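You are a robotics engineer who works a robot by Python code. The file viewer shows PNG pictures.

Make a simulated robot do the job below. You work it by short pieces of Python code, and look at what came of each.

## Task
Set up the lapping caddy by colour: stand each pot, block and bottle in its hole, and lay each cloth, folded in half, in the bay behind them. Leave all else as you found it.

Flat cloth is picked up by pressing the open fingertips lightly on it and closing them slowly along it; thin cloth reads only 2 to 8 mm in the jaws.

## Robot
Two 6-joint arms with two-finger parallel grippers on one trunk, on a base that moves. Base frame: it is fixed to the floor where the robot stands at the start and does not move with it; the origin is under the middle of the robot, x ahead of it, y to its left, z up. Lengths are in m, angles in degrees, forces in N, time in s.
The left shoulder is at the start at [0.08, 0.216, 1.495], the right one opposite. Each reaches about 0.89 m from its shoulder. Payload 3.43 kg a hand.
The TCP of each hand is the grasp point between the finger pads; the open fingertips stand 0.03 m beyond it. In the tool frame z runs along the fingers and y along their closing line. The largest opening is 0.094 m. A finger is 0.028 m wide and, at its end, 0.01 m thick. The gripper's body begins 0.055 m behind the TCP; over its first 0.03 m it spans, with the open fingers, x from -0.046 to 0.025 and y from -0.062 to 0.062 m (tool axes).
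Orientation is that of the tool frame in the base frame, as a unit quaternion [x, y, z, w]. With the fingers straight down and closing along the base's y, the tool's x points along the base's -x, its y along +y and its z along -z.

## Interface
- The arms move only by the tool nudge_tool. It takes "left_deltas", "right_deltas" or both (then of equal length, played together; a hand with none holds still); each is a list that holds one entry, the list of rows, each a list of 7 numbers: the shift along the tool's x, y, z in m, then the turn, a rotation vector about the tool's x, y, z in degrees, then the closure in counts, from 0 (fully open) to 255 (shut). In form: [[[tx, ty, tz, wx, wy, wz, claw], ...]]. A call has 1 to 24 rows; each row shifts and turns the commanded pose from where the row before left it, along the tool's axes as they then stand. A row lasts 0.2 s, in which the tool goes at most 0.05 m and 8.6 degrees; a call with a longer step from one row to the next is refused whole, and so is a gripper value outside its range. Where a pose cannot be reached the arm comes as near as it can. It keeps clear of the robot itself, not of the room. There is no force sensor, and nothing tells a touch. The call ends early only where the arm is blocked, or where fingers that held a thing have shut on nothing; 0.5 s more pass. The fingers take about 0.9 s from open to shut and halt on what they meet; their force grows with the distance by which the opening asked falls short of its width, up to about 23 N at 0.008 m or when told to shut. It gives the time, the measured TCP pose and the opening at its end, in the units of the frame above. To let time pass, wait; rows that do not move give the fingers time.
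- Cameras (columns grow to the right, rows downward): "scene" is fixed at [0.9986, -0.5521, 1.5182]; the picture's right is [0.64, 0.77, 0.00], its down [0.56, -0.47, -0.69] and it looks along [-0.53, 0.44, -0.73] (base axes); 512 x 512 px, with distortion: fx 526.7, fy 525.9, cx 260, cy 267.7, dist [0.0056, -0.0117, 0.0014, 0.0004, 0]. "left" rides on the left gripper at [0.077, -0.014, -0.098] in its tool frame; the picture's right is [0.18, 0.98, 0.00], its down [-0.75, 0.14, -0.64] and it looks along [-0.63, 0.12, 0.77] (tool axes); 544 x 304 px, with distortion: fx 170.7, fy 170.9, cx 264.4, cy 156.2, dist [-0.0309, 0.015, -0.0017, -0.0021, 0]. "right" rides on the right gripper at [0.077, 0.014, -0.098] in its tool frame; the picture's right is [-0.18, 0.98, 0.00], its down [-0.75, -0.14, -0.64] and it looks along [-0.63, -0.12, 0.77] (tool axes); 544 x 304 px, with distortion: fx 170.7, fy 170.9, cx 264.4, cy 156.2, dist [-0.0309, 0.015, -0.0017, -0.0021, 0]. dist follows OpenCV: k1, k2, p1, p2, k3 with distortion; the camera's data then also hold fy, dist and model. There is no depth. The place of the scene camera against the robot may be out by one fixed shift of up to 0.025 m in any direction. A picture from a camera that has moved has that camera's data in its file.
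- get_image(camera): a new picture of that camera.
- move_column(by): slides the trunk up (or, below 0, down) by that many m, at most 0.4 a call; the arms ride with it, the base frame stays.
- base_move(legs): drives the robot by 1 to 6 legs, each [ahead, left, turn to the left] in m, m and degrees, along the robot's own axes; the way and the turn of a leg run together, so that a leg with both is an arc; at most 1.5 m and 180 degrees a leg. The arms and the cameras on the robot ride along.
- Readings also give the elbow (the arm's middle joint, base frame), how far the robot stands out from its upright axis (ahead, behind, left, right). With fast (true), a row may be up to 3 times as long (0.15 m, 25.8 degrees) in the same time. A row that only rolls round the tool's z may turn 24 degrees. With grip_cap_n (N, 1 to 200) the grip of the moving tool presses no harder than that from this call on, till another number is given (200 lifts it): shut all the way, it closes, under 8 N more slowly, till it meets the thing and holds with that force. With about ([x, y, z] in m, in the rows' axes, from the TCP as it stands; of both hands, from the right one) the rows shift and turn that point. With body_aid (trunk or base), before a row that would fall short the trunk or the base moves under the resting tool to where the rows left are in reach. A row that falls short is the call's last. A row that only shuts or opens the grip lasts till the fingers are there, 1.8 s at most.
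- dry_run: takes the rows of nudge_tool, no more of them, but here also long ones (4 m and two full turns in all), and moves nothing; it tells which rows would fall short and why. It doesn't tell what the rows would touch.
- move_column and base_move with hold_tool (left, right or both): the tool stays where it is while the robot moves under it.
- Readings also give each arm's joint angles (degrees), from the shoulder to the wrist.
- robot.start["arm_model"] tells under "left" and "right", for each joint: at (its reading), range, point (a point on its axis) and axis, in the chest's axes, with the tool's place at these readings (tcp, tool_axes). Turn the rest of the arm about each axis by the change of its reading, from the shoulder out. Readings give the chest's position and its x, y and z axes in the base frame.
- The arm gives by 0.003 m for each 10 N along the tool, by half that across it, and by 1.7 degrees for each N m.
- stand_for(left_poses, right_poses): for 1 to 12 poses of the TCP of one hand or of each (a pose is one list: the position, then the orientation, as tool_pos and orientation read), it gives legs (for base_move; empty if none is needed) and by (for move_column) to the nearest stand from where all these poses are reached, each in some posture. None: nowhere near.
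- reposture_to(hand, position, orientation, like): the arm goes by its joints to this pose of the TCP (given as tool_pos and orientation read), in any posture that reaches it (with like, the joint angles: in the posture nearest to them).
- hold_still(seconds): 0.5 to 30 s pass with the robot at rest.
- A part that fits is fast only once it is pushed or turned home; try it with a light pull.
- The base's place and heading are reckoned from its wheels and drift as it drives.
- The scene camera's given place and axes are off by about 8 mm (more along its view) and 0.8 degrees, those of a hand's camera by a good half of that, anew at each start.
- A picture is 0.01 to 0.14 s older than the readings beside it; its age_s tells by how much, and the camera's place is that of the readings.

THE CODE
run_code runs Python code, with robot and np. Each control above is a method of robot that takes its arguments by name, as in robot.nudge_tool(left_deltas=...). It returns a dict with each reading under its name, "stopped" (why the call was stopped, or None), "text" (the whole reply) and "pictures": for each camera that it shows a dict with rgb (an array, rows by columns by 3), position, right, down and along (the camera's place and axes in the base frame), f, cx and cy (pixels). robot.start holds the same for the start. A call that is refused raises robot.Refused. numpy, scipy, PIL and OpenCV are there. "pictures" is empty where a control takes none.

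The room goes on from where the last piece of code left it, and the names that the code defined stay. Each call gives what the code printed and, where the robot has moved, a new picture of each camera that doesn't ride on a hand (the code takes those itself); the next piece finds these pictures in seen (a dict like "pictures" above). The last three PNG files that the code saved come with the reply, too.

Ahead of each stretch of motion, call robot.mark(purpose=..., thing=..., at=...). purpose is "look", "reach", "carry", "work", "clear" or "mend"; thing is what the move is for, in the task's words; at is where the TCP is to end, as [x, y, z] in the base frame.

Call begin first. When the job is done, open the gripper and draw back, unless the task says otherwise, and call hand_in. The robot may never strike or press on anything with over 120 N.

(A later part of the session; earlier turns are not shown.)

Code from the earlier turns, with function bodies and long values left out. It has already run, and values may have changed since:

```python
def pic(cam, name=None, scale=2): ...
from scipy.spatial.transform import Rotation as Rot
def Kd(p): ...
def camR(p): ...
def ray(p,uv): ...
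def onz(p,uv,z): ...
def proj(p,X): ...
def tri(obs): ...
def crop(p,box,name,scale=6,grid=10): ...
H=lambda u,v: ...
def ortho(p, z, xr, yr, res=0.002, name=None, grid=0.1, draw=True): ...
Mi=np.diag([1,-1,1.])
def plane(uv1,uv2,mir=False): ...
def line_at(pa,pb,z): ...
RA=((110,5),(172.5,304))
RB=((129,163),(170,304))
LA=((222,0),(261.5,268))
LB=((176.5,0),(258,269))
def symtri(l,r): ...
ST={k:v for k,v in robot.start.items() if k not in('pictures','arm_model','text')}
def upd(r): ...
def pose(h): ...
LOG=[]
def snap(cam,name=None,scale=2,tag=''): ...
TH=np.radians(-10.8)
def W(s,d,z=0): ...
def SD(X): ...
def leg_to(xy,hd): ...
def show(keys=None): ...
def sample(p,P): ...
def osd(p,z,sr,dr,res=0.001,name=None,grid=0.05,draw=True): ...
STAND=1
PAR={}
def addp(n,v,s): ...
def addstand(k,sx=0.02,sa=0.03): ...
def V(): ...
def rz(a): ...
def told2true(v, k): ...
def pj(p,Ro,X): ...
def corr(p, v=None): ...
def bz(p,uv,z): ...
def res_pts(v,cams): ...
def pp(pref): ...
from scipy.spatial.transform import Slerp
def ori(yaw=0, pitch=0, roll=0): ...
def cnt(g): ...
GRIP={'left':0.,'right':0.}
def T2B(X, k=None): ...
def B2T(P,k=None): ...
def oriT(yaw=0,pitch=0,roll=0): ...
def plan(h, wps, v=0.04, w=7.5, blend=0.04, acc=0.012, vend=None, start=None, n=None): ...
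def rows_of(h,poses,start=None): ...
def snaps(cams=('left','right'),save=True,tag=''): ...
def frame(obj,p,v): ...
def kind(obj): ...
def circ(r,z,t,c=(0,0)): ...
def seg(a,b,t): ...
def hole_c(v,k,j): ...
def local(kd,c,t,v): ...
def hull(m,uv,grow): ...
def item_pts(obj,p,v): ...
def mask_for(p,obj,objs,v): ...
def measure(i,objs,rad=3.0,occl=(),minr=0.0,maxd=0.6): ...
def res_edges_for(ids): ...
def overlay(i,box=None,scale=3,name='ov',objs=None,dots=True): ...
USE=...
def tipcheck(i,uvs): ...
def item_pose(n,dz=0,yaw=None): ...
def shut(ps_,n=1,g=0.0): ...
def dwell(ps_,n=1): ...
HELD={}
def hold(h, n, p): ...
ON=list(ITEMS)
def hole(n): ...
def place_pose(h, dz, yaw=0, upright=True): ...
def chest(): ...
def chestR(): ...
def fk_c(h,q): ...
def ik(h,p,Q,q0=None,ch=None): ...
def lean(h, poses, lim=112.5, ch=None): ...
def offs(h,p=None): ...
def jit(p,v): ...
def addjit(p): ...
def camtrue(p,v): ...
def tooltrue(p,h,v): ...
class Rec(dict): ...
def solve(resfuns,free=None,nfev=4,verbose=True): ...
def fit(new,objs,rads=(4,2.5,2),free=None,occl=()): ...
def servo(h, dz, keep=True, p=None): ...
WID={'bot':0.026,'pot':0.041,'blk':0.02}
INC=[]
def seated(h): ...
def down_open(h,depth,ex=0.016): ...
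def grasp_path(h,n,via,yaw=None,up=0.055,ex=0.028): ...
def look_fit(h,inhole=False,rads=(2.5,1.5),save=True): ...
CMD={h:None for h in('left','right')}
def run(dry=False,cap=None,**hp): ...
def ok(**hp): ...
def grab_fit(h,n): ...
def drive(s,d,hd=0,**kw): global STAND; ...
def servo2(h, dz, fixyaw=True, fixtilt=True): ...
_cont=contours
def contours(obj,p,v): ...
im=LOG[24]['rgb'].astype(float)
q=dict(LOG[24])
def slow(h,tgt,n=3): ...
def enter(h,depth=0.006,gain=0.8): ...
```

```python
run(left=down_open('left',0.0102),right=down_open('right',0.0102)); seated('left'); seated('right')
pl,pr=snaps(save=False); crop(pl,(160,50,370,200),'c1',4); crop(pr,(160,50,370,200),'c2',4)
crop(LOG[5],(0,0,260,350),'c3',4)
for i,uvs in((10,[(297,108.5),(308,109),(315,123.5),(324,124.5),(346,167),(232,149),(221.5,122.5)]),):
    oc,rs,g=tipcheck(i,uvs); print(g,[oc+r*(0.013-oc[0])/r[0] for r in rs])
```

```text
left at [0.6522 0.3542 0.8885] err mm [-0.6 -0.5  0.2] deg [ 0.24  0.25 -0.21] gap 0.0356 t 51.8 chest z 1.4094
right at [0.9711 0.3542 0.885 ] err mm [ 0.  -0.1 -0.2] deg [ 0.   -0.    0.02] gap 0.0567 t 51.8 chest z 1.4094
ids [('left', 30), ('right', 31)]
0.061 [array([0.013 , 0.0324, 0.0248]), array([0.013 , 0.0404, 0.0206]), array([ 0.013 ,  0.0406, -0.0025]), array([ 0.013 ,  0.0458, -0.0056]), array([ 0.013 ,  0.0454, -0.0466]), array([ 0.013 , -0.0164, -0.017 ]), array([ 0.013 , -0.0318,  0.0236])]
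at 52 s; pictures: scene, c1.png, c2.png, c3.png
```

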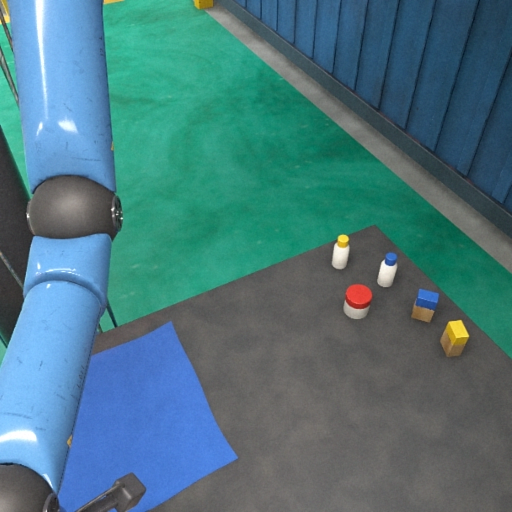

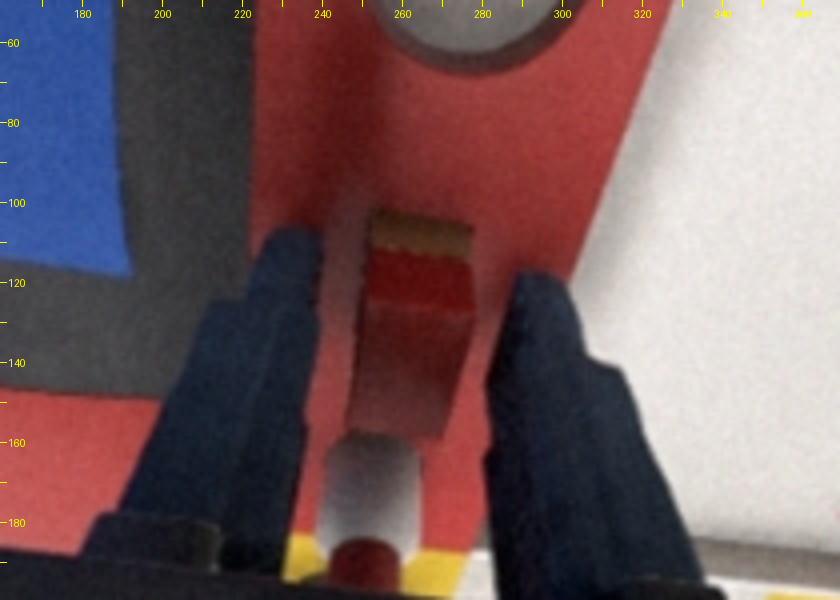

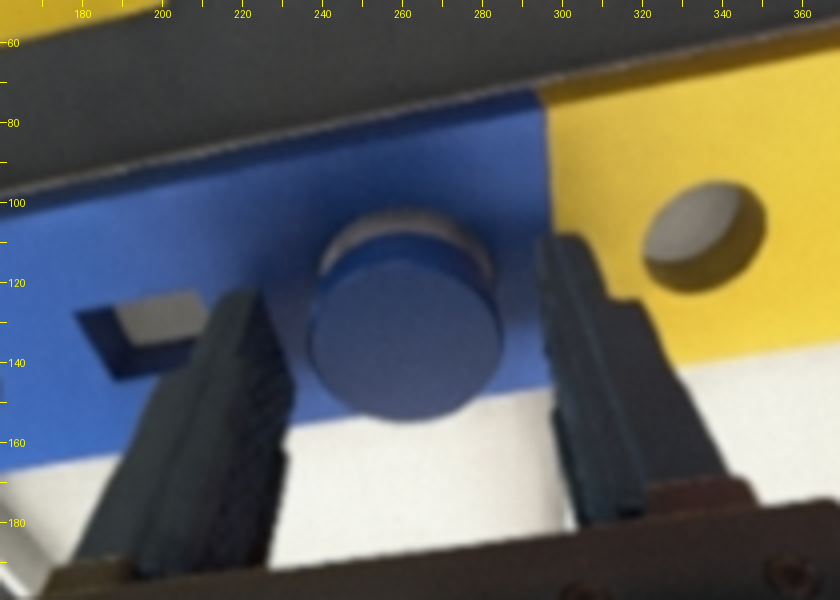

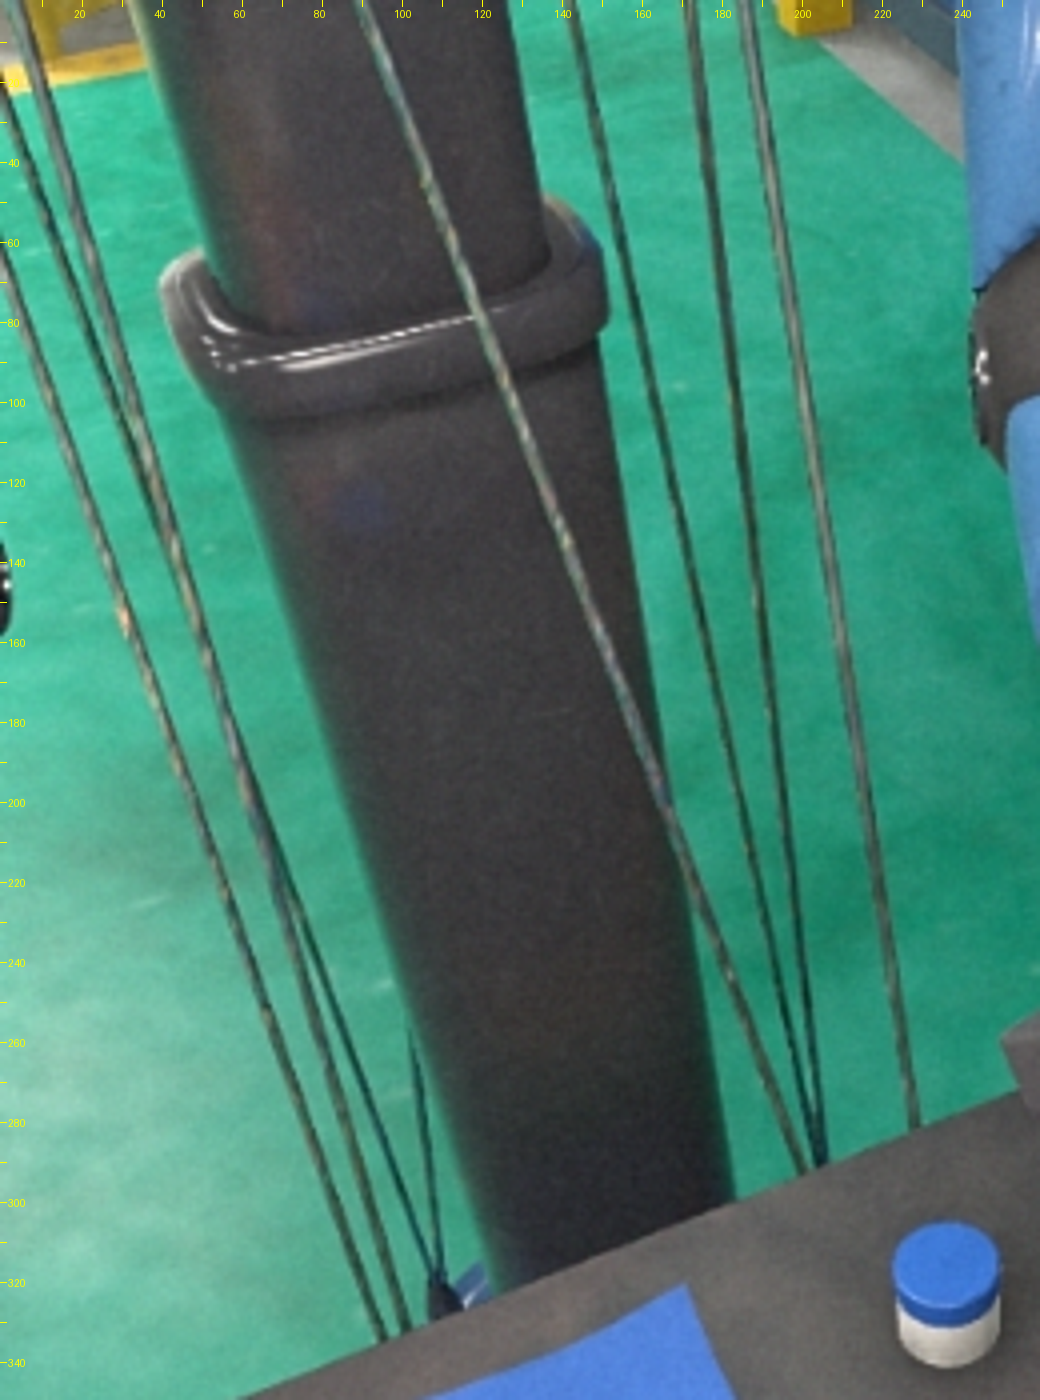

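```python
def wplane(i,uvs,mir):
    q=corr(LOG[i]); st=LOG[i]['st']; v=ray(q,uvs); n=np.cross(v[0],v[1]); n/=np.linalg.norm(n); o=np.array(q['position'])
    A=np.array(st['chest axes'])[0]; Rb=rz(np.arctan2(A[1],A[0])); c=np.r_[st['chest position'][:2],0]
    n=Rb.T@n; o=Rb.T@(o-c)
    if mir: n=Mi@n;o=Mi@o
    return n,n@o
LA1=((186,0),(228.5,281));LB1=((89.5,0),(201,292));RA1=((5,0),(101,332));RB1=((0,62),(96,334))
for nm,(l0,l1,r0,r1) in {'LA-RA':(LA,LA1,RA,RA1),'LA-RB':(LA,LA1,RB,RB1),'LB-RA':(LB,LB1,RA,RA1),'LB-RB':(LB,LB1,RB,RB1)}.items():
    P_=[wplane(2,l0,0),wplane(5,l1,0),wplane(2,r0,1),wplane(5,r1,1)]; out=[]
    for z in(0.3,0.81,1.2):
        A=np.array([n[:2] for n,_ in P_]);b=np.array([c-n[2]*z for n,c in P_]); x=np.linalg.lstsq(A,b,rcond=None)[0]; out.append((x.round(3).tolist(),round(float(np.abs(A@x-b).max()),4)))
    print(nm,out)
```

```text
LA-RA [([0.128, 0.154], 0.0145), ([0.072, 0.133], 0.0058), ([0.029, 0.118], 0.0032)]
LA-RB [([0.126, 0.155], 0.0143), ([0.038, 0.15], 0.0105), ([-0.029, 0.146], 0.0082)]
LB-RA [([0.115, 0.147], 0.023), ([-0.02, 0.099], 0.0368), ([-0.124, 0.062], 0.0475)]
LB-RB [([0.112, 0.148], 0.0234), ([-0.064, 0.115], 0.0477), ([-0.199, 0.09], 0.0662)]
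at 52 s; pictures: none, as the robot has not moved
```

```python
def before(p,Q,s,d,hd):
    # where a pose wanted after the drive to (s,d,hd) lies now
    x,y,h0=ST['robot x, y, heading']; b1=T2B([s,d,0]); h1=np.degrees(TH-PAR[f'st{STAND}.a'][0])+hd; Rr=Rot.from_euler('z',h0-h1,degrees=True)
    return Rr.apply(p-b1)+[x,y,0],Rr*Q
A2=(0.385,-0.20,30)
def chest_at(s,d,hd,z): 
    return rz(TH-PAR[f'st{STAND}.a'][0]+np.radians(hd)),T2B([s,d,z])
ch=chest_at(*A2,1.4094)
for n,yaw,yp in(('rpot',70,20),('yblk',69.6,0),('ybot',70,0),('bbot',60,None)):
    p,Q=item_pose(n,0,yaw); print(n,ik('right',p,Q,[-40,30,0,70,0,-100,0],ch))
    if yp is not None: print('   hole',ik('right',T2B(hole(n)+[0,0,0.04]),oriT(yp),[40,30,0,70,0,-100,0],ch))
tR=before(*item_pose('rpot',0.065,70),*A2); tL=before(T2B([-0.22,0.04,0.955]),oriT(-10),*A2)
print(B2T(tR[0]),B2T(tL[0]))
p0,Q0=pose('right'); pR=lean('right',plan('right',[(p0+[0,0,0.07],Q0),(*tR,0.063)]))
p0,Q0=pose('left'); pL=lean('left',plan('left',[(p0+[0,0,0.07],Q0),(*tL,0.054)]))
print(ok(left=pL,right=pR))
```

```text
rpot (array([ -34.5076,   11.1851,    0.    ,   90.0216,    0.014 , -101.2137,   -5.4912]), np.float64(3.5561777100262597e-14))
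   hole (array([  38.8593,    4.5725,    0.    ,   99.5408,   -0.0005, -104.1264,  -28.8614]), np.float64(1.3761667429004517e-12))
yblk (array([-26.1608,  37.0067,   0.    ,  50.1278,   0.0134, -87.143 , -13.4396]), np.float64(4.3826077451518415e-13))
   hole (array([ 69.5985,  22.2786,   0.    ,  75.1856,  -0.0061, -97.4743, -39.6003]), np.float64(1.832575789285405e-13))
ybot (array([ -48.5628,   11.3828,    0.    ,   90.4806,    0.0152, -101.8676,    8.5643]), np.float64(1.4646958078665255e-14))
   hole (array([ 74.433 ,  29.5992,   0.    ,  63.4736,  -0.0065, -93.0822, -44.4338]), np.float64(4.839349969133127e-16))
bbot (array([-41.3118,  21.8067,   0.    ,  75.5211,   0.0147, -97.3333,  11.3126]), np.float64(5.491561637867007e-13))
[0.6202 0.2286 0.9468] [0.2426 0.3135 0.955 ]
lean [0.  0.  0.  0.  0.  0.  0.  0.6 0.8 0.9 0.7 0.4 0.  0. ]
15 rows: every row is in reach
True
at 52 s; pictures: scene
```

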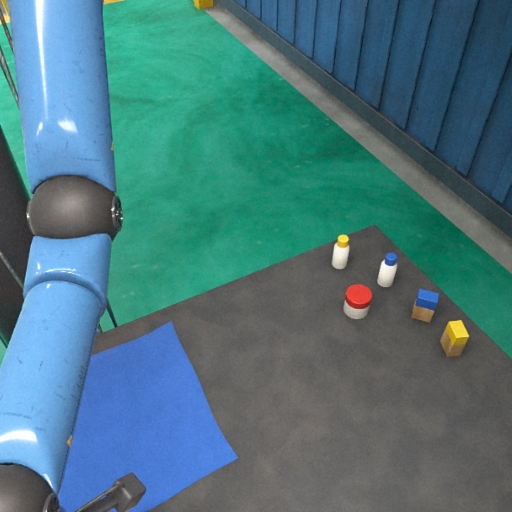

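```python
robot.mark(purpose='reach',thing='red pot',at=item_pose('rpot')[0].tolist())
run(left=pL,right=pR); drive(*A2)
pl,pr=snaps(save=False)
overlay(pl['id'],name='left',scale=2,objs=ON+['cad']);overlay(pr['id'],name='right',scale=2,objs=ON+['cad'])
```

```text
left at [0.2415 0.3143 0.9553] err mm [-1.1  0.8  0.3] deg [ 0.16 -0.28 -0.25] gap 0.0527 t 55.4 chest z 1.4094
right at [0.6195 0.2284 0.9457] err mm [-0.7 -0.2 -1.1] deg [ 0.1  -0.21 -0.17] gap 0.0626 t 55.4 chest z 1.4094
leg [ 0.067  0.249 30.727]
left sdz [-0.222   0.0456  0.9543] gap 0.0527 q [23.5, 20.1, 0.0, 90.8, 0.0, -110.8, -63.8] elb [ 0.0296 -0.1389  1.082 ]
right sdz [0.1462 0.1642 0.9456] gap 0.0626 q [-34.6, 12.8, 0.0, 99.6, -0.2, -112.3, -5.3] elb [0.4257 0.0312 1.064 ]
t 57.8 base [ 0.383  -0.1997] 19.1 chest [0.2819, -0.2476, 1.4093] out [0.56, 0.38, 0.46, 0.37] stopped None
ids [('left', 32), ('right', 33)]
at 58 s; pictures: scene, left.png, right.png
```

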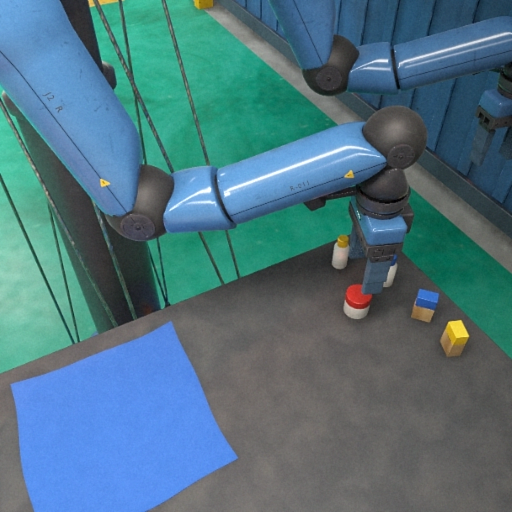

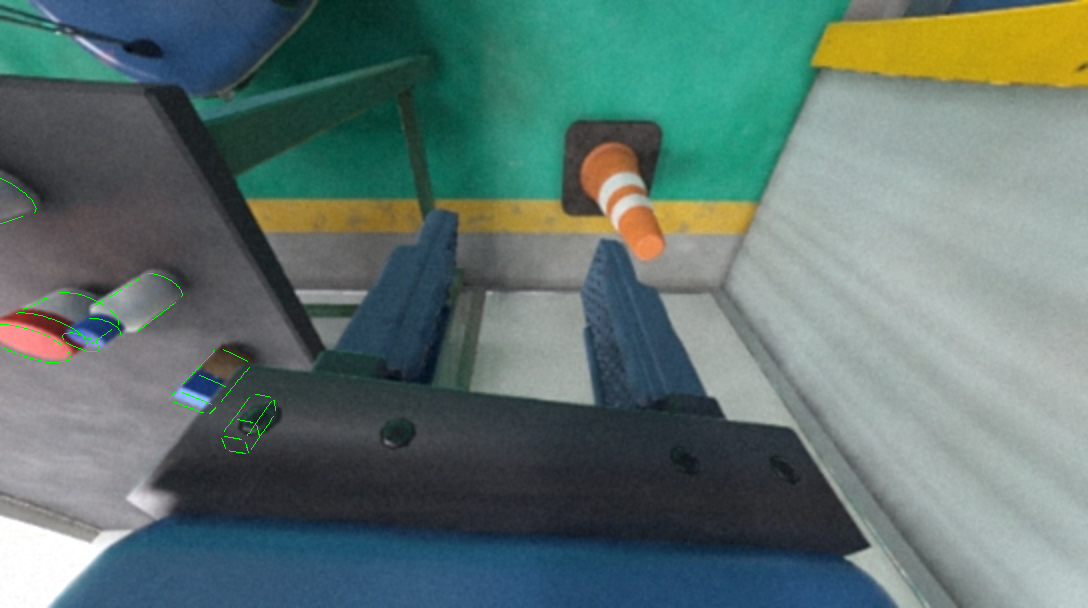

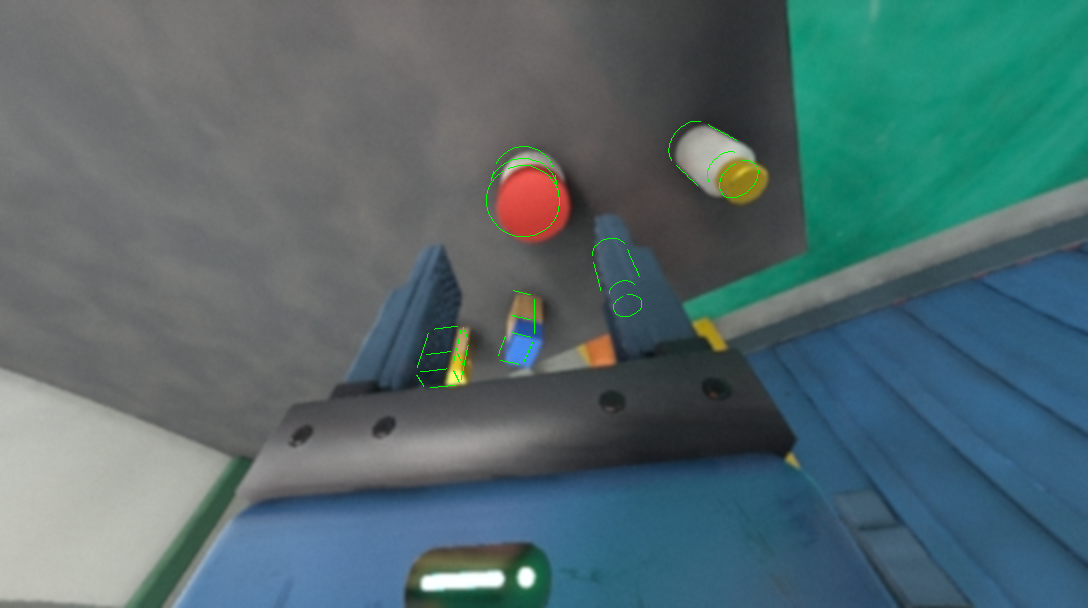

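```python
def reloc(ps_,objs,rads=(7,5,3)):
    fit([p['id'] for p in ps_],objs,rads=rads,free=lambda k:k.startswith(f'st{STAND}.'),occl=INC)
    fit([p['id'] for p in ps_],objs,rads=(2,1.5),occl=INC); pp(f'st{STAND}.')
reloc([pl,pr],ON)
overlay(pl['id'],name='left',scale=2);overlay(pr['id'],name='right',scale=2)
print('wall foot',bz(pl,[(250,146),(355,146)],0))
print(B2T(pose('right')[0]),[PAR['rpot.'+k][0] for k in 'sd'])
```

```text
rms 0.622 params 3
rms 0.447 params 295
st3.s=0.0046(0.8)  st3.d=-0.0006(1.2)  st3.a=-0.0003(2.1)
wall foot [[-0.1202  0.7586  0.    ]
 [-0.933   0.7495  0.    ]]
[0.1508 0.1638 0.9456] [0.14801742080779562, 0.1600731383146247]
at 58 s; pictures: left.png, right.png
```

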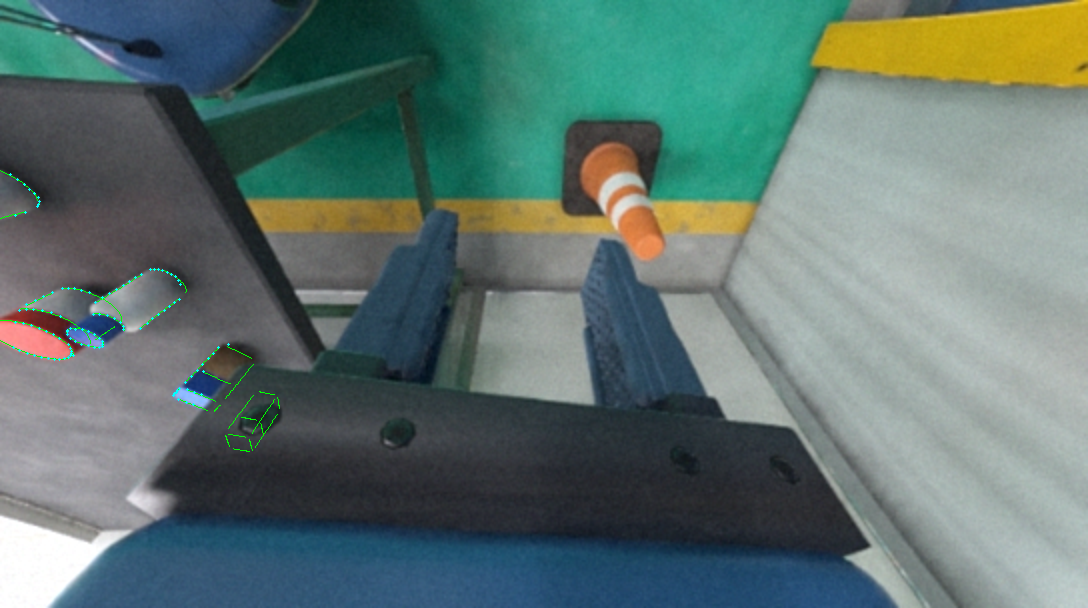

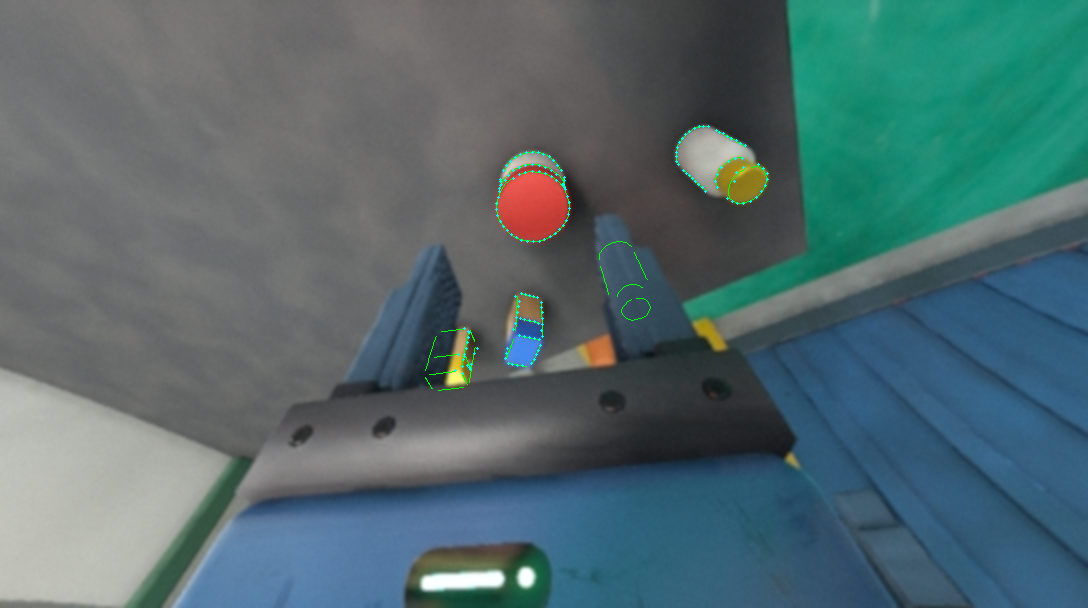

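```python
pR=shut(dwell(plan('right',[(item_pose('rpot',0.04,70)[0],oriT(70)),item_pose('rpot',0,70)],acc=0.008,vend=0.005)))
run(right=pR); grab_fit('right','rpot')
p,Q=place_pose('right',0.005,yaw=10); p0,Q0=pose('right')
pR=lean('right',plan('right',[(p0+[0,0,0.05],Q0),(np.r_[p[:2],0.94],Q),(p,Q)],blend=0.03,v=0.045,vend=0.005))
if abs(ST['right_finger_gap']-0.04)<0.002 and ok(right=pR):
    robot.mark(purpose='carry',thing='red pot',at=place_pose('right',-0.016,10)[0].tolist())
    run(right=pR); look_fit('right',rads=(4,2.5,1.5))
```

```text
right at [0.1503 0.1606 0.8824] err mm [2.2 0.5 0.6] deg [-0.31  0.19 -0.24] gap 0.0398 t 61.0 chest z 1.4094
ids [('right', 34)]
rms 0.448 params 306
rpot@R.x=-0.0020(0.5)  rpot@R.y=-0.0003(0.3)  rpot@R.z=0.0549(0.4)  rpot@R.rx=0.0075(6.3)  rpot@R.ry=0.0001(6.3)  rpot@R.a=0.0000(0.0)
lean [0.  0.  0.  0.  0.4 1.  1.3 1.5 1.7 1.8 1.9 1.7 1.2 0.  0.  0. ]
16 rows: every row is in reach
right at [0.591  0.3533 0.9075] err mm [-0.3 -0.  -0.8] deg [-0.06  0.25  0.13] gap 0.0398 t 65.3 chest z 1.4094
ids [('right', 35)]
rms 0.449 params 312
rpot@R foot - hole mm [-0.59 -2.04  3.53] tilt [0.32 0.18] yaw 9.92
at 65 s; pictures: scene, right.png
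```

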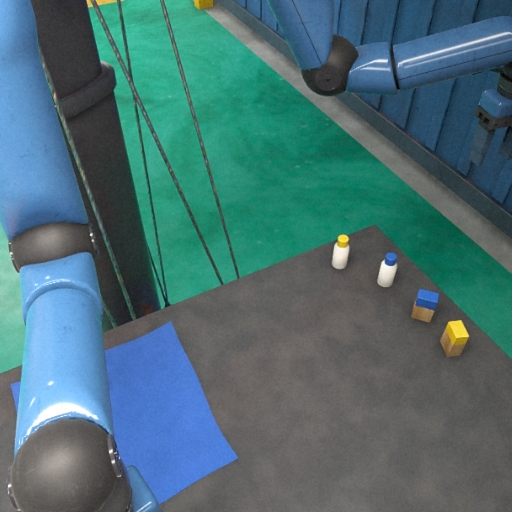

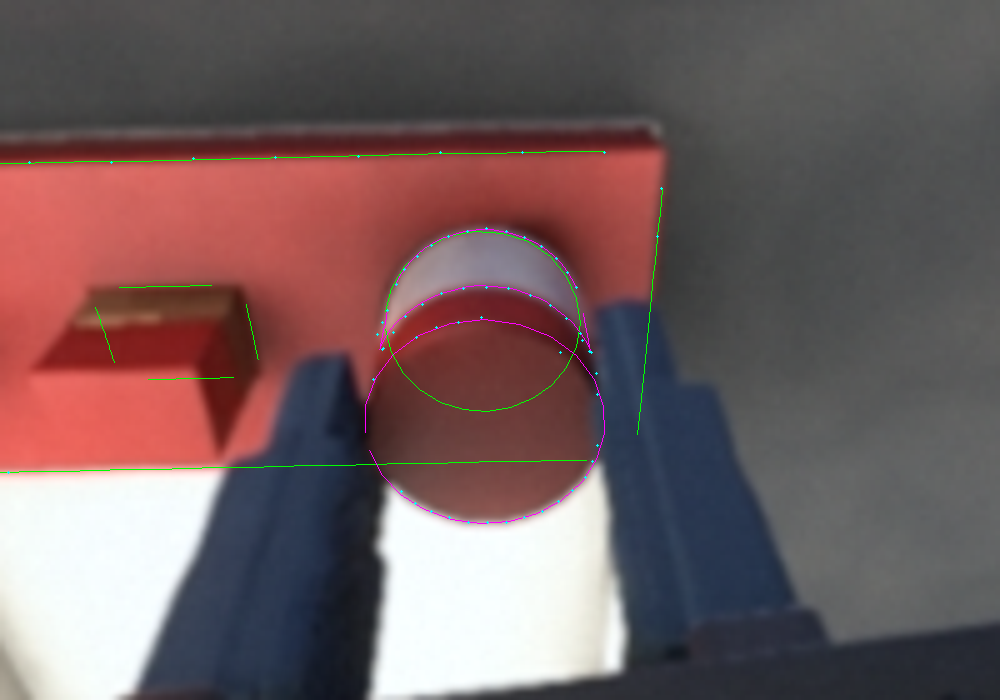

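```python
_cont2=contours
def contours(obj,p,v):
    kd=kind(obj)
    if kd=='blk' and '@' in obj:
        R,o=frame(obj,p,v); e=R.T@(camtrue(p,v)[1]-o); i=int(np.argmax([e[1],-e[0],-e[1],e[0]])); t=np.linspace(0.15,0.85,6)
        return [(('h',i,None),t),(('h',i,'blk.hc'),t),(('h',i,'blk.h'),t),(('h',(i+2)%4,'blk.h'),t)]+[(('v',j%4),np.linspace(0.08,0.55,7)) for j in(i,i+1)]
    out=_cont2(obj,p,v)
    if kd=='cad': out=[(c,np.linspace(0.06,0.94,16)) if c[0]=='div' else (c,t) for c,t in out]
    if obj.endswith('_in'):
        o2=[]
        for c,t in out:
            if c[0] in('circ','h') and c[2] is None: continue
            if c[0]=='side': t=t[t>0.02]
            if c[0]=='v': t=t[t>0.4]
            if len(t)>1: o2.append((c,t))
        out=o2
    return out
def look_fit(h,inhole=False,rads=(2.5,1.5),save=True,p=None):
    if p is None: p,=snaps((h,),False)
    if inhole: fit([p['id']],ON+INC+['cad'],rads=rads,occl=[HELD[h]])
    else: fit([p['id']],ON+INC+['cad',HELD[h]],rads=rads)
    if save: overlay(p['id'],(135,40,395,200),4,name=h,objs=['cad',HELD[h]]+INC)
    offs(h); return p
for i,ins in((18,['rbot_in']),(19,['rbot_in']),(23,['rbot_in','ypot_in']),(25,['ypot_in'])):
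    USE[i]=USE[i]+ins; measure(i,USE[i],2,LOG[i]['occl'] if i==19 else ())
fit([30,31],INC+['cad'],rads=(2,1.5))
p=look_fit('right',p=LOG[35])
for n in INC: print(n,(np.array([PAR[n+'.s'][0],PAR[n+'.d'][0]])-hole(n)[:2])*1000,PAR[n+'.z'][0])
pp('st3')
```

```text
rms 0.451 params 324
rms 0.453 params 324
rpot@R foot - hole mm [-0.98 -2.23  3.63] tilt [0.24 0.13] yaw 9.95
rbot_in [-0.198  -0.1545] 0.004128784925508389
ypot_in [-0.9249  0.4035] 0.0042894798143992005
rblk_in [-0.9163 -0.5659] 0.005451955180138418
bpot_in [0.2888 0.6227] 0.0035808092534159613
st3.s=0.0042(0.4)  st3.d=-0.0025(0.5)  st3.a=-0.0031(1.0)
at 65 s; pictures: right.png
```

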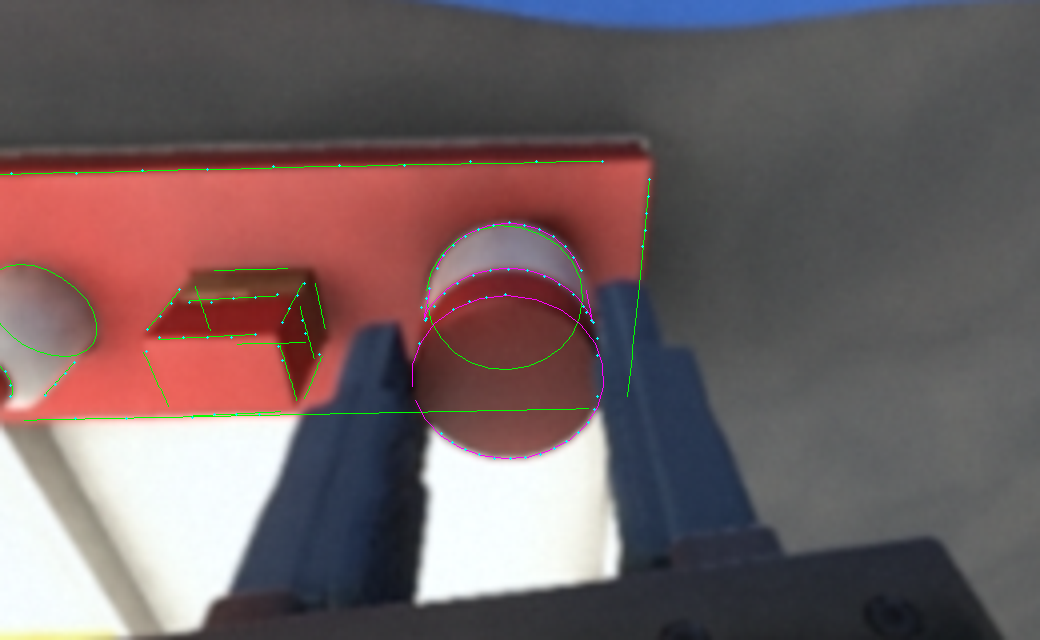

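```python
def centre_enter(h,tol=0.0012):
    d=offs(h)
    if np.hypot(*d[:2])>tol or d[2]>0.004 or kind(HELD[h])=='blk':
        CMD[h]=None; run(**{h:slow(h,servo2(h,0.0015,fixtilt=False),2)}); look_fit(h); d=offs(h)
    if np.hypot(*d[:2])<=tol and d[2]>0:
        run(**{h:enter(h)}); look_fit(h,True); return True
    return False
print(centre_enter('right'))
```

```text
rpot@R foot - hole mm [-0.98 -2.23  3.63] tilt [0.24 0.13] yaw 9.95
right at [0.5919 0.3542 0.9051] err mm [ 0.1  0.6 -0.3] deg [-0.11 -0.02  0.  ] gap 0.0398 t 66.1 chest z 1.4094
ids [('right', 36)]
rms 0.455 params 330
rpot@R foot - hole mm [0.32 0.87 1.  ] tilt [0.34 0.17] yaw 9.93
rpot@R foot - hole mm [0.32 0.87 1.  ] tilt [0.34 0.17] yaw 9.93
rpot@R foot - hole mm [0.32 0.87 1.  ] tilt [0.34 0.17] yaw 9.93
rpot@R foot - hole mm [0.32 0.87 1.  ] tilt [0.34 0.17] yaw 9.93
right at [0.5909 0.3534 0.8978] err mm [-0.7 -0.  -0.3] deg [-0.09 -0.02  0.  ] gap 0.0398 t 67.4 chest z 1.4094
ids [('right', 37)]
rms 0.455 params 336
rpot@R foot - hole mm [-0.75  0.06 -6.24] tilt [0.33 0.19] yaw 9.93
True
at 67 s; pictures: scene, right.png
```

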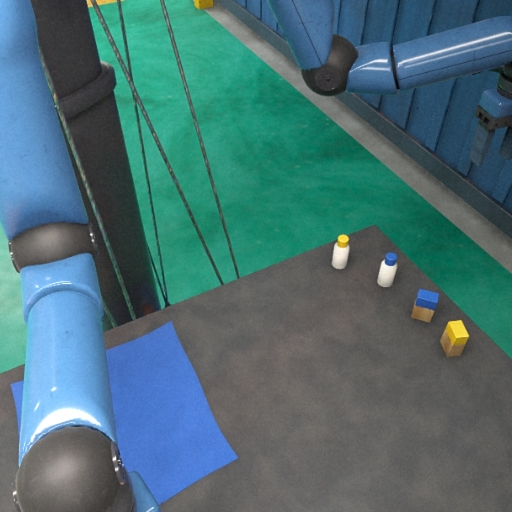

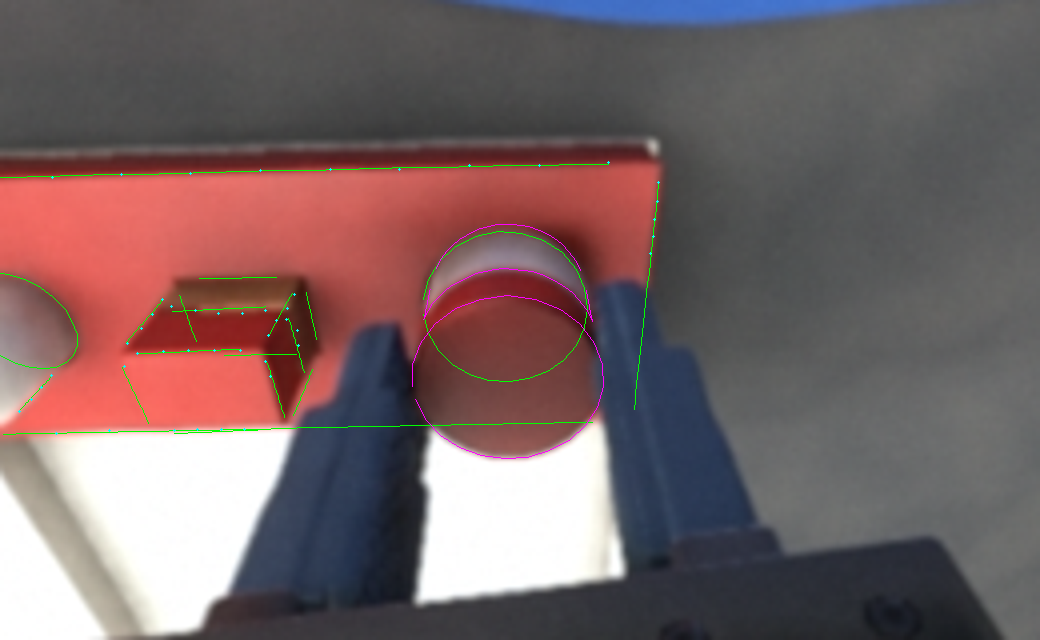

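```python
def hold(h,n,p):
    v=V(); ob=n+'@'+h[0].upper(); k=kind(n); Rt,ot=tooltrue(p,h,v); R,o=frame(n,p,v)
    x=Rt.T@(o-ot); up=Rt.T@np.array([0,0,-1.]); long_=k=='blk' and abs(Rt[:,1]@R[:,0])>0.7
    addp(ob+'.x',x[0],0.003); addp(ob+'.y',0.,0.0005); addp(ob+'.z',x[2],0.0005); addp(ob+'.rx',0.,0.008); addp(ob+'.ry',float(up[0]),0.012)
    addp(ob+'.a',np.pi/2 if k=='blk' and not long_ else 0.,0.008 if k=='blk' else 1e-6); HELD[h]=ob; ON.remove(n); return ob
def place_pose(h,dz,yaw=0,upright=True):
    v=V(); ob=HELD[h]; Q=oriT(yaw+np.degrees(v['cad.a']))
    if kind(ob)=='blk': Q=Q*Rot.from_rotvec([0,0,v[ob+'.a']-PAR[ob+'.a'][1]])
    if upright: Q=Q*Rot.from_rotvec([v[ob+'.rx'],v[ob+'.ry'],0]).inv()
    return T2B(hole(ob)+[0,0,dz])-Q.apply([v[ob+'.x'],v[ob+'.y'],v[ob+'.z']]),Q
WID['blk']=0.03
run(right=down_open('right',0.010)); seated('right')
pr,=snaps(('right',),False); crop(pr,(160,50,370,200),'c1',4)
p0,Q0=pose('right'); yw=np.degrees(PAR['yblk.a'][0])
p,Q=item_pose('yblk',0,yw)
pR=shut(dwell(lean('right',plan('right',[(p0+[0,0,0.055],Q0),(p+[0,0,0.065],Q,0.05),(p,Q,0.05)],blend=0.03,v=0.045,vend=0.005))))
if ok(right=pR):
    robot.mark(purpose='reach',thing='yellow block',at=p.tolist()); run(right=pR); grab_fit('right','yblk')
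```

```text
right at [0.591  0.3528 0.8882] err mm [ 0.1 -0.5  0.4] deg [-0.07 -0.01  0.  ] gap 0.0567 t 68.7 chest z 1.4094
ids [('right', 38)]
lean [0.  0.2 1.7 2.3 2.4 2.3 2.1 1.6 0.9 0.  0.  0.  0.  0.  0.  0.  0.  0. ]
20 rows: every row is in reach
right at [0.0645 0.2919 0.8841] err mm [ 0.3  1.8 -1.1] deg [-0.09 -0.07 -0.31] gap 0.0295 t 74.6 chest z 1.4094
ids [('right', 39)]
rms 0.454 params 351
yblk@R.x=0.0003(0.5)  yblk@R.y=-0.0001(0.3)  yblk@R.z=0.0556(0.4)  yblk@R.rx=-0.0004(7.3)  yblk@R.ry=-0.0030(6.7)  yblk@R.a=-0.0011(7.3)
at 75 s; pictures: scene, c1.png, right.png
```

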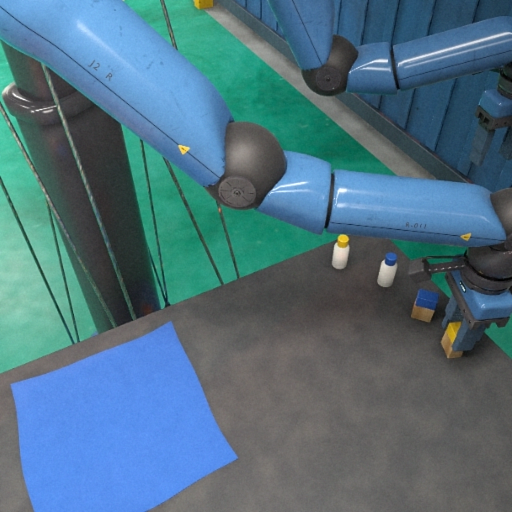

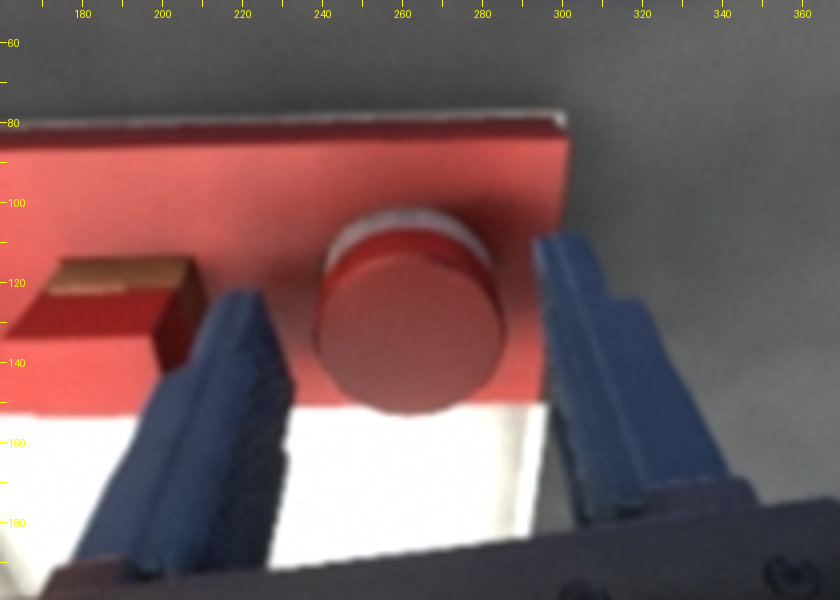

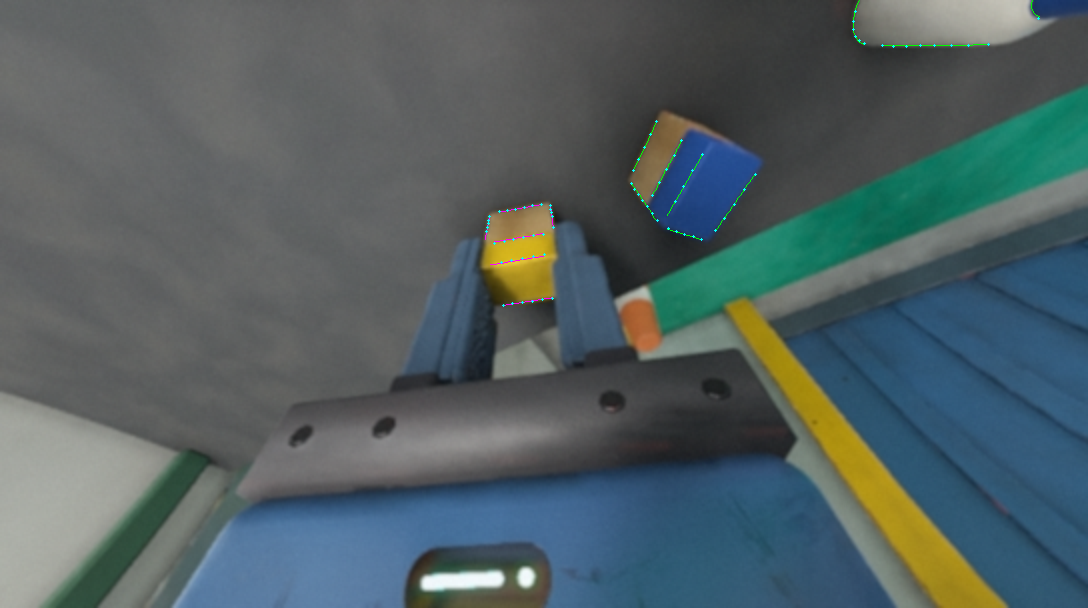

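```python
p,Q=place_pose('right',0.005,yaw=0); p0,Q0=pose('right')
pR=lean('right',plan('right',[(p0+[0,0,0.06],Q0),(T2B([0.73,0.275,0.95]),oriT(5)),(np.r_[p[:2],0.955],Q),(p,Q)],blend=0.035,v=0.048,vend=0.005))
if ok(right=pR):
    robot.mark(purpose='carry',thing='yellow block',at=place_pose('right',-0.016,0)[0].tolist())
    run(right=pR); look_fit('right',rads=(4,2.5,1.5))
```

```text
lean [0.  0.  0.  0.  0.  0.  0.6 2.  3.  3.5 3.7 3.8 3.9 4.  4.  3.9 3.4 2.4 0.9 0.  0.  0.  0. ]
23 rows: every row is in reach
right at [0.8457 0.3543 0.9103] err mm [ 0.5 -1.3  1.5] deg [ 0.29 -0.08  0.13] gap 0.0293 t 79.6 chest z 1.4094
ids [('right', 40)]
rms 0.457 params 357
yblk@R foot - hole mm [ 1.12 -1.05  6.13] tilt [-0.11 -0.52] yaw 0.15
at 80 s; pictures: scene, right.png
```

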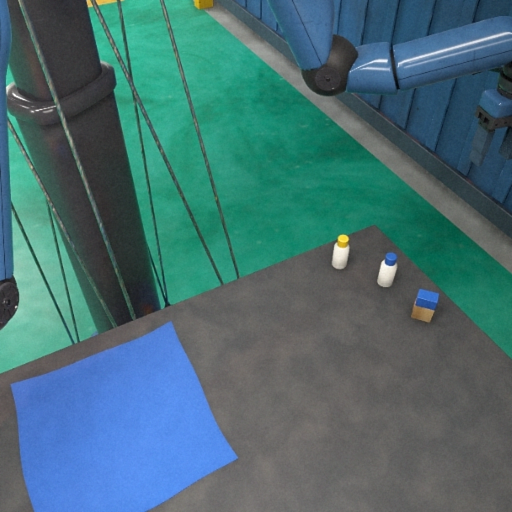

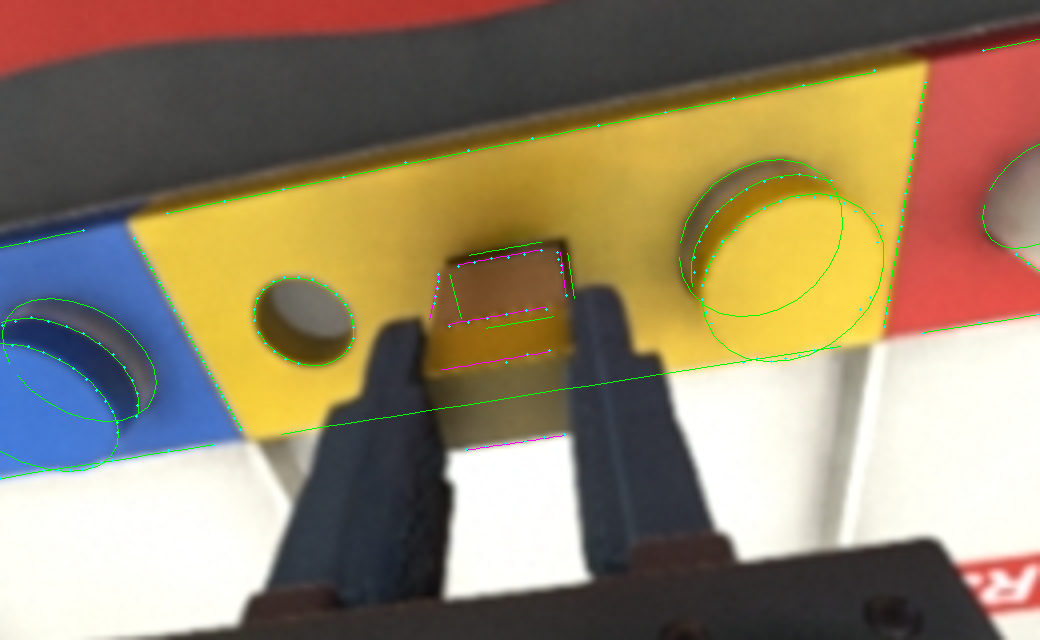

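```python
print(centre_enter('right'))
```

```text
yblk@R foot - hole mm [ 1.12 -1.05  6.13] tilt [-0.11 -0.52] yaw 0.15
right at [0.8443 0.3551 0.9058] err mm [-0.4 -0.   0.1] deg [-0.11 -0.01 -0.31] gap 0.0293 t 80.3 chest z 1.4094
ids [('right', 41)]
rms 0.458 params 363
yblk@R foot - hole mm [-0.48  0.06  1.58] tilt [-0.12 -0.68] yaw -0.41
yblk@R foot - hole mm [-0.48  0.06  1.58] tilt [-0.12 -0.68] yaw -0.41
yblk@R foot - hole mm [-0.48  0.06  1.58] tilt [-0.12 -0.68] yaw -0.41
yblk@R foot - hole mm [-0.48  0.06  1.58] tilt [-0.12 -0.68] yaw -0.41
right at [0.8449 0.3549 0.8983] err mm [ 0.1 -0.2  0.1] deg [-0.09 -0.01 -0.24] gap 0.0293 t 81.7 chest z 1.4094
ids [('right', 42)]
rms 0.458 params 369
yblk@R foot - hole mm [-0.06 -0.15 -5.93] tilt [-0.15 -0.71] yaw -0.39
True
at 82 s; pictures: scene, right.png
```

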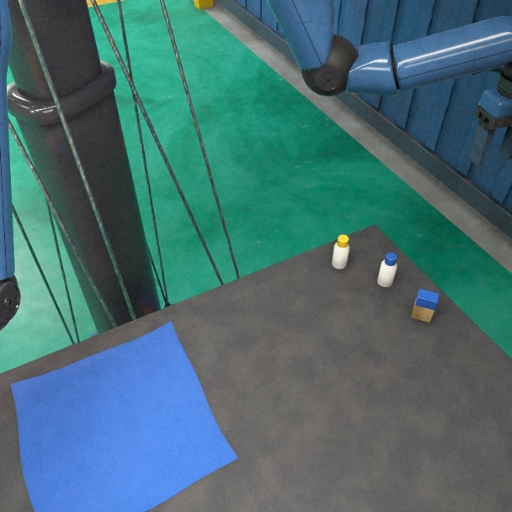

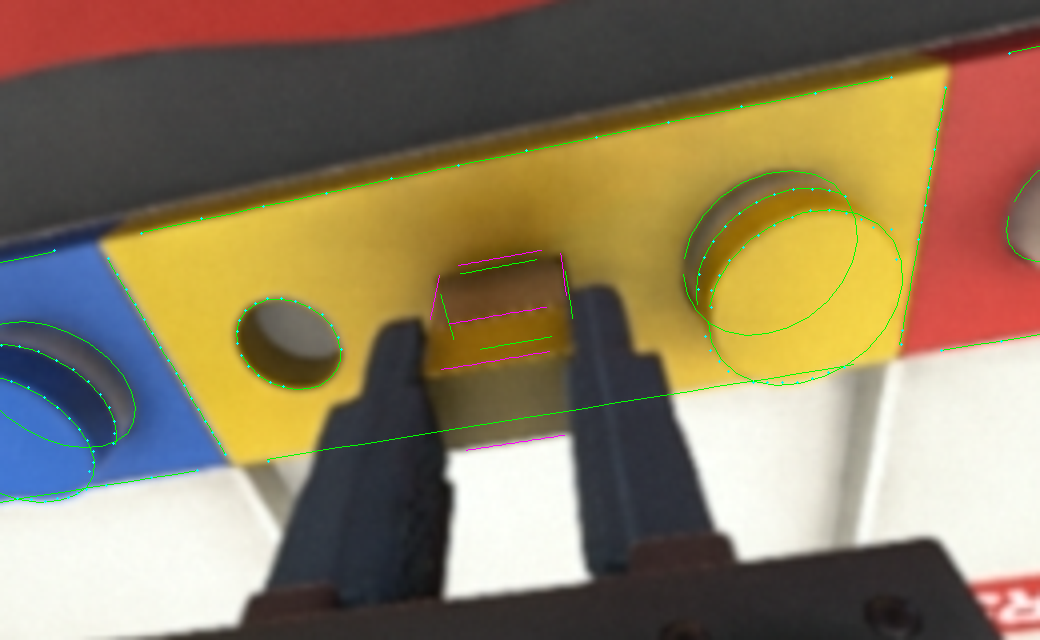

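```python
run(right=down_open('right',0.0103)); seated('right')
pr,=snaps(('right',),False); crop(pr,(160,50,370,200),'c1',4)
p0,Q0=pose('right'); p,Q=item_pose('ybot',0,70)
pR=lean('right',plan('right',[(p0+[0,0,0.06],Q0),(T2B([0.66,0.29,0.948]),oriT(15)),(T2B([0.36,0.24,0.945]),oriT(45)),(p+[0,0,0.065],Q,0.05),(p,Q,0.05)],blend=0.04,v=0.049,acc=0.016,vend=0.006))
pR=shut(dwell(pR))
if ok(right=pR):
    robot.mark(purpose='reach',thing='yellow bottle',at=p.tolist()); run(right=pR); grab_fit('right','ybot')
```

```text
right at [0.8445 0.3549 0.8875] err mm [-0.4  0.  -0.5] deg [-0.07 -0.01 -0.2 ] gap 0.0464 t 83.1 chest z 1.4093
ids [('right', 43)]
lean [0.  0.  0.  0.7 2.2 3.3 3.7 3.7 3.6 3.4 3.4 3.3 3.3 3.4 3.5 3.4 2.9 1.9 0.4 0.  0.  0. ]
24 rows: every row is in reach
right at [0.1137 0.0619 0.8876] err mm [-0.3  0.9  1.4] deg [-0.09 -0.07 -0.09] gap 0.025 t 89.8 chest z 1.4094
ids [('right', 44)]
rms 0.458 params 384
ybot@R.x=0.0000(0.4)  ybot@R.y=0.0006(0.2)  ybot@R.z=0.0594(0.4)  ybot@R.rx=-0.0078(3.9)  ybot@R.ry=0.0021(5.1)  ybot@R.a=0.0000(0.0)
at 90 s; pictures: scene, c1.png, right.png
```

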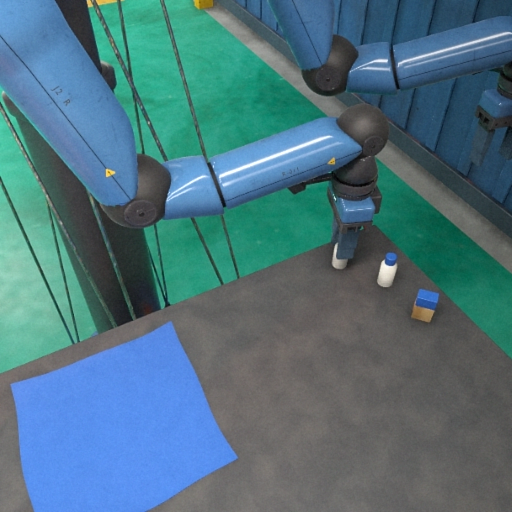

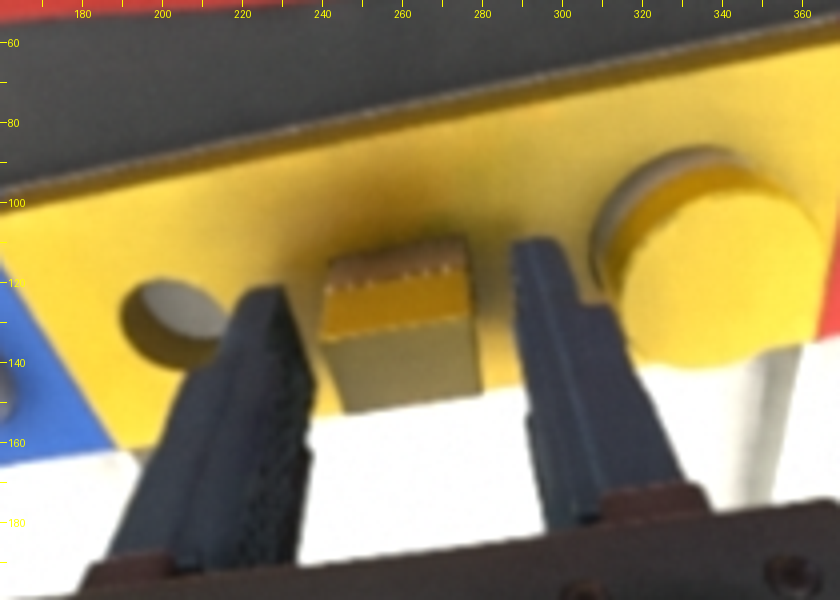

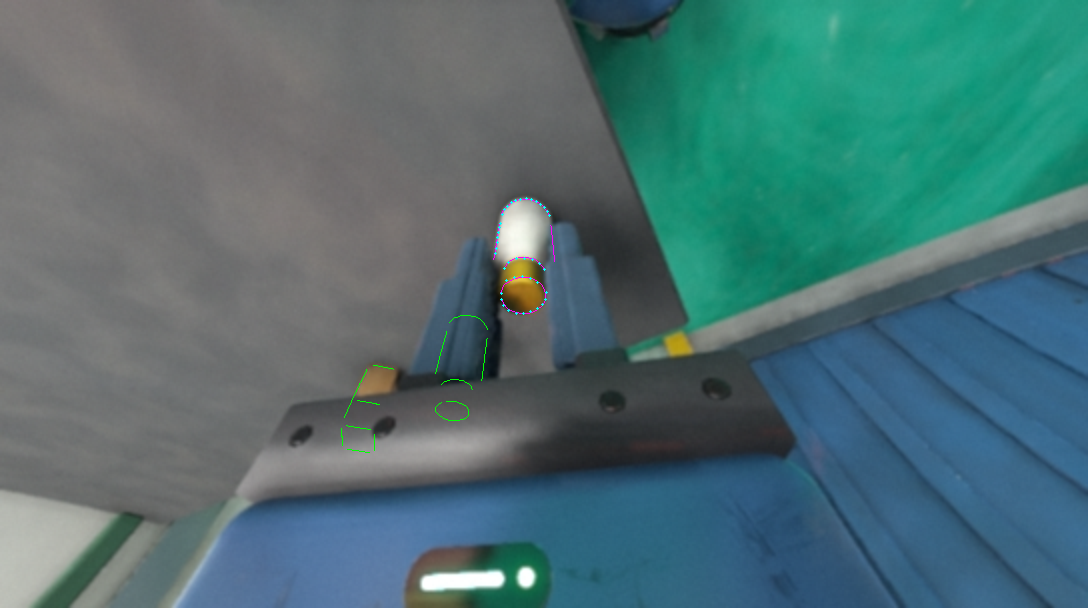

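```python
p,Q=place_pose('right',0.005,yaw=-5); p0,Q0=pose('right')
pR=lean('right',plan('right',[(p0+[0,0,0.055],Q0),(T2B([0.38,0.22,0.942]),oriT(45)),(T2B([0.82,0.28,0.955]),oriT(0)),(np.r_[p[:2],0.962],Q),(p,Q)],blend=0.035,v=0.049,acc=0.016,vend=0.006))
if ok(right=pR):
    robot.mark(purpose='carry',thing='yellow bottle',at=place_pose('right',-0.016,-5)[0].tolist())
    run(right=pR); look_fit('right',rads=(4,2.5,1.5))
```

```text
lean [0.  0.  0.5 1.7 2.4 2.7 2.7 2.7 2.6 2.7 2.8 3.2 3.6 4.1 4.3 4.1 3.6 2.1 0.6 0.  0.  0.  0. ]
23 rows: every row is in reach
right at [0.9038 0.3553 0.9113] err mm [ 0.3 -0.  -1.3] deg [-0.28 -0.01 -0.03] gap 0.025 t 95.0 chest z 1.4094
ids [('right', 45)]
rms 0.458 params 390
ybot@R foot - hole mm [ 0.78 -0.12  3.36] tilt [0.11 0.23] yaw -5.08
at 95 s; pictures: scene, right.png
```

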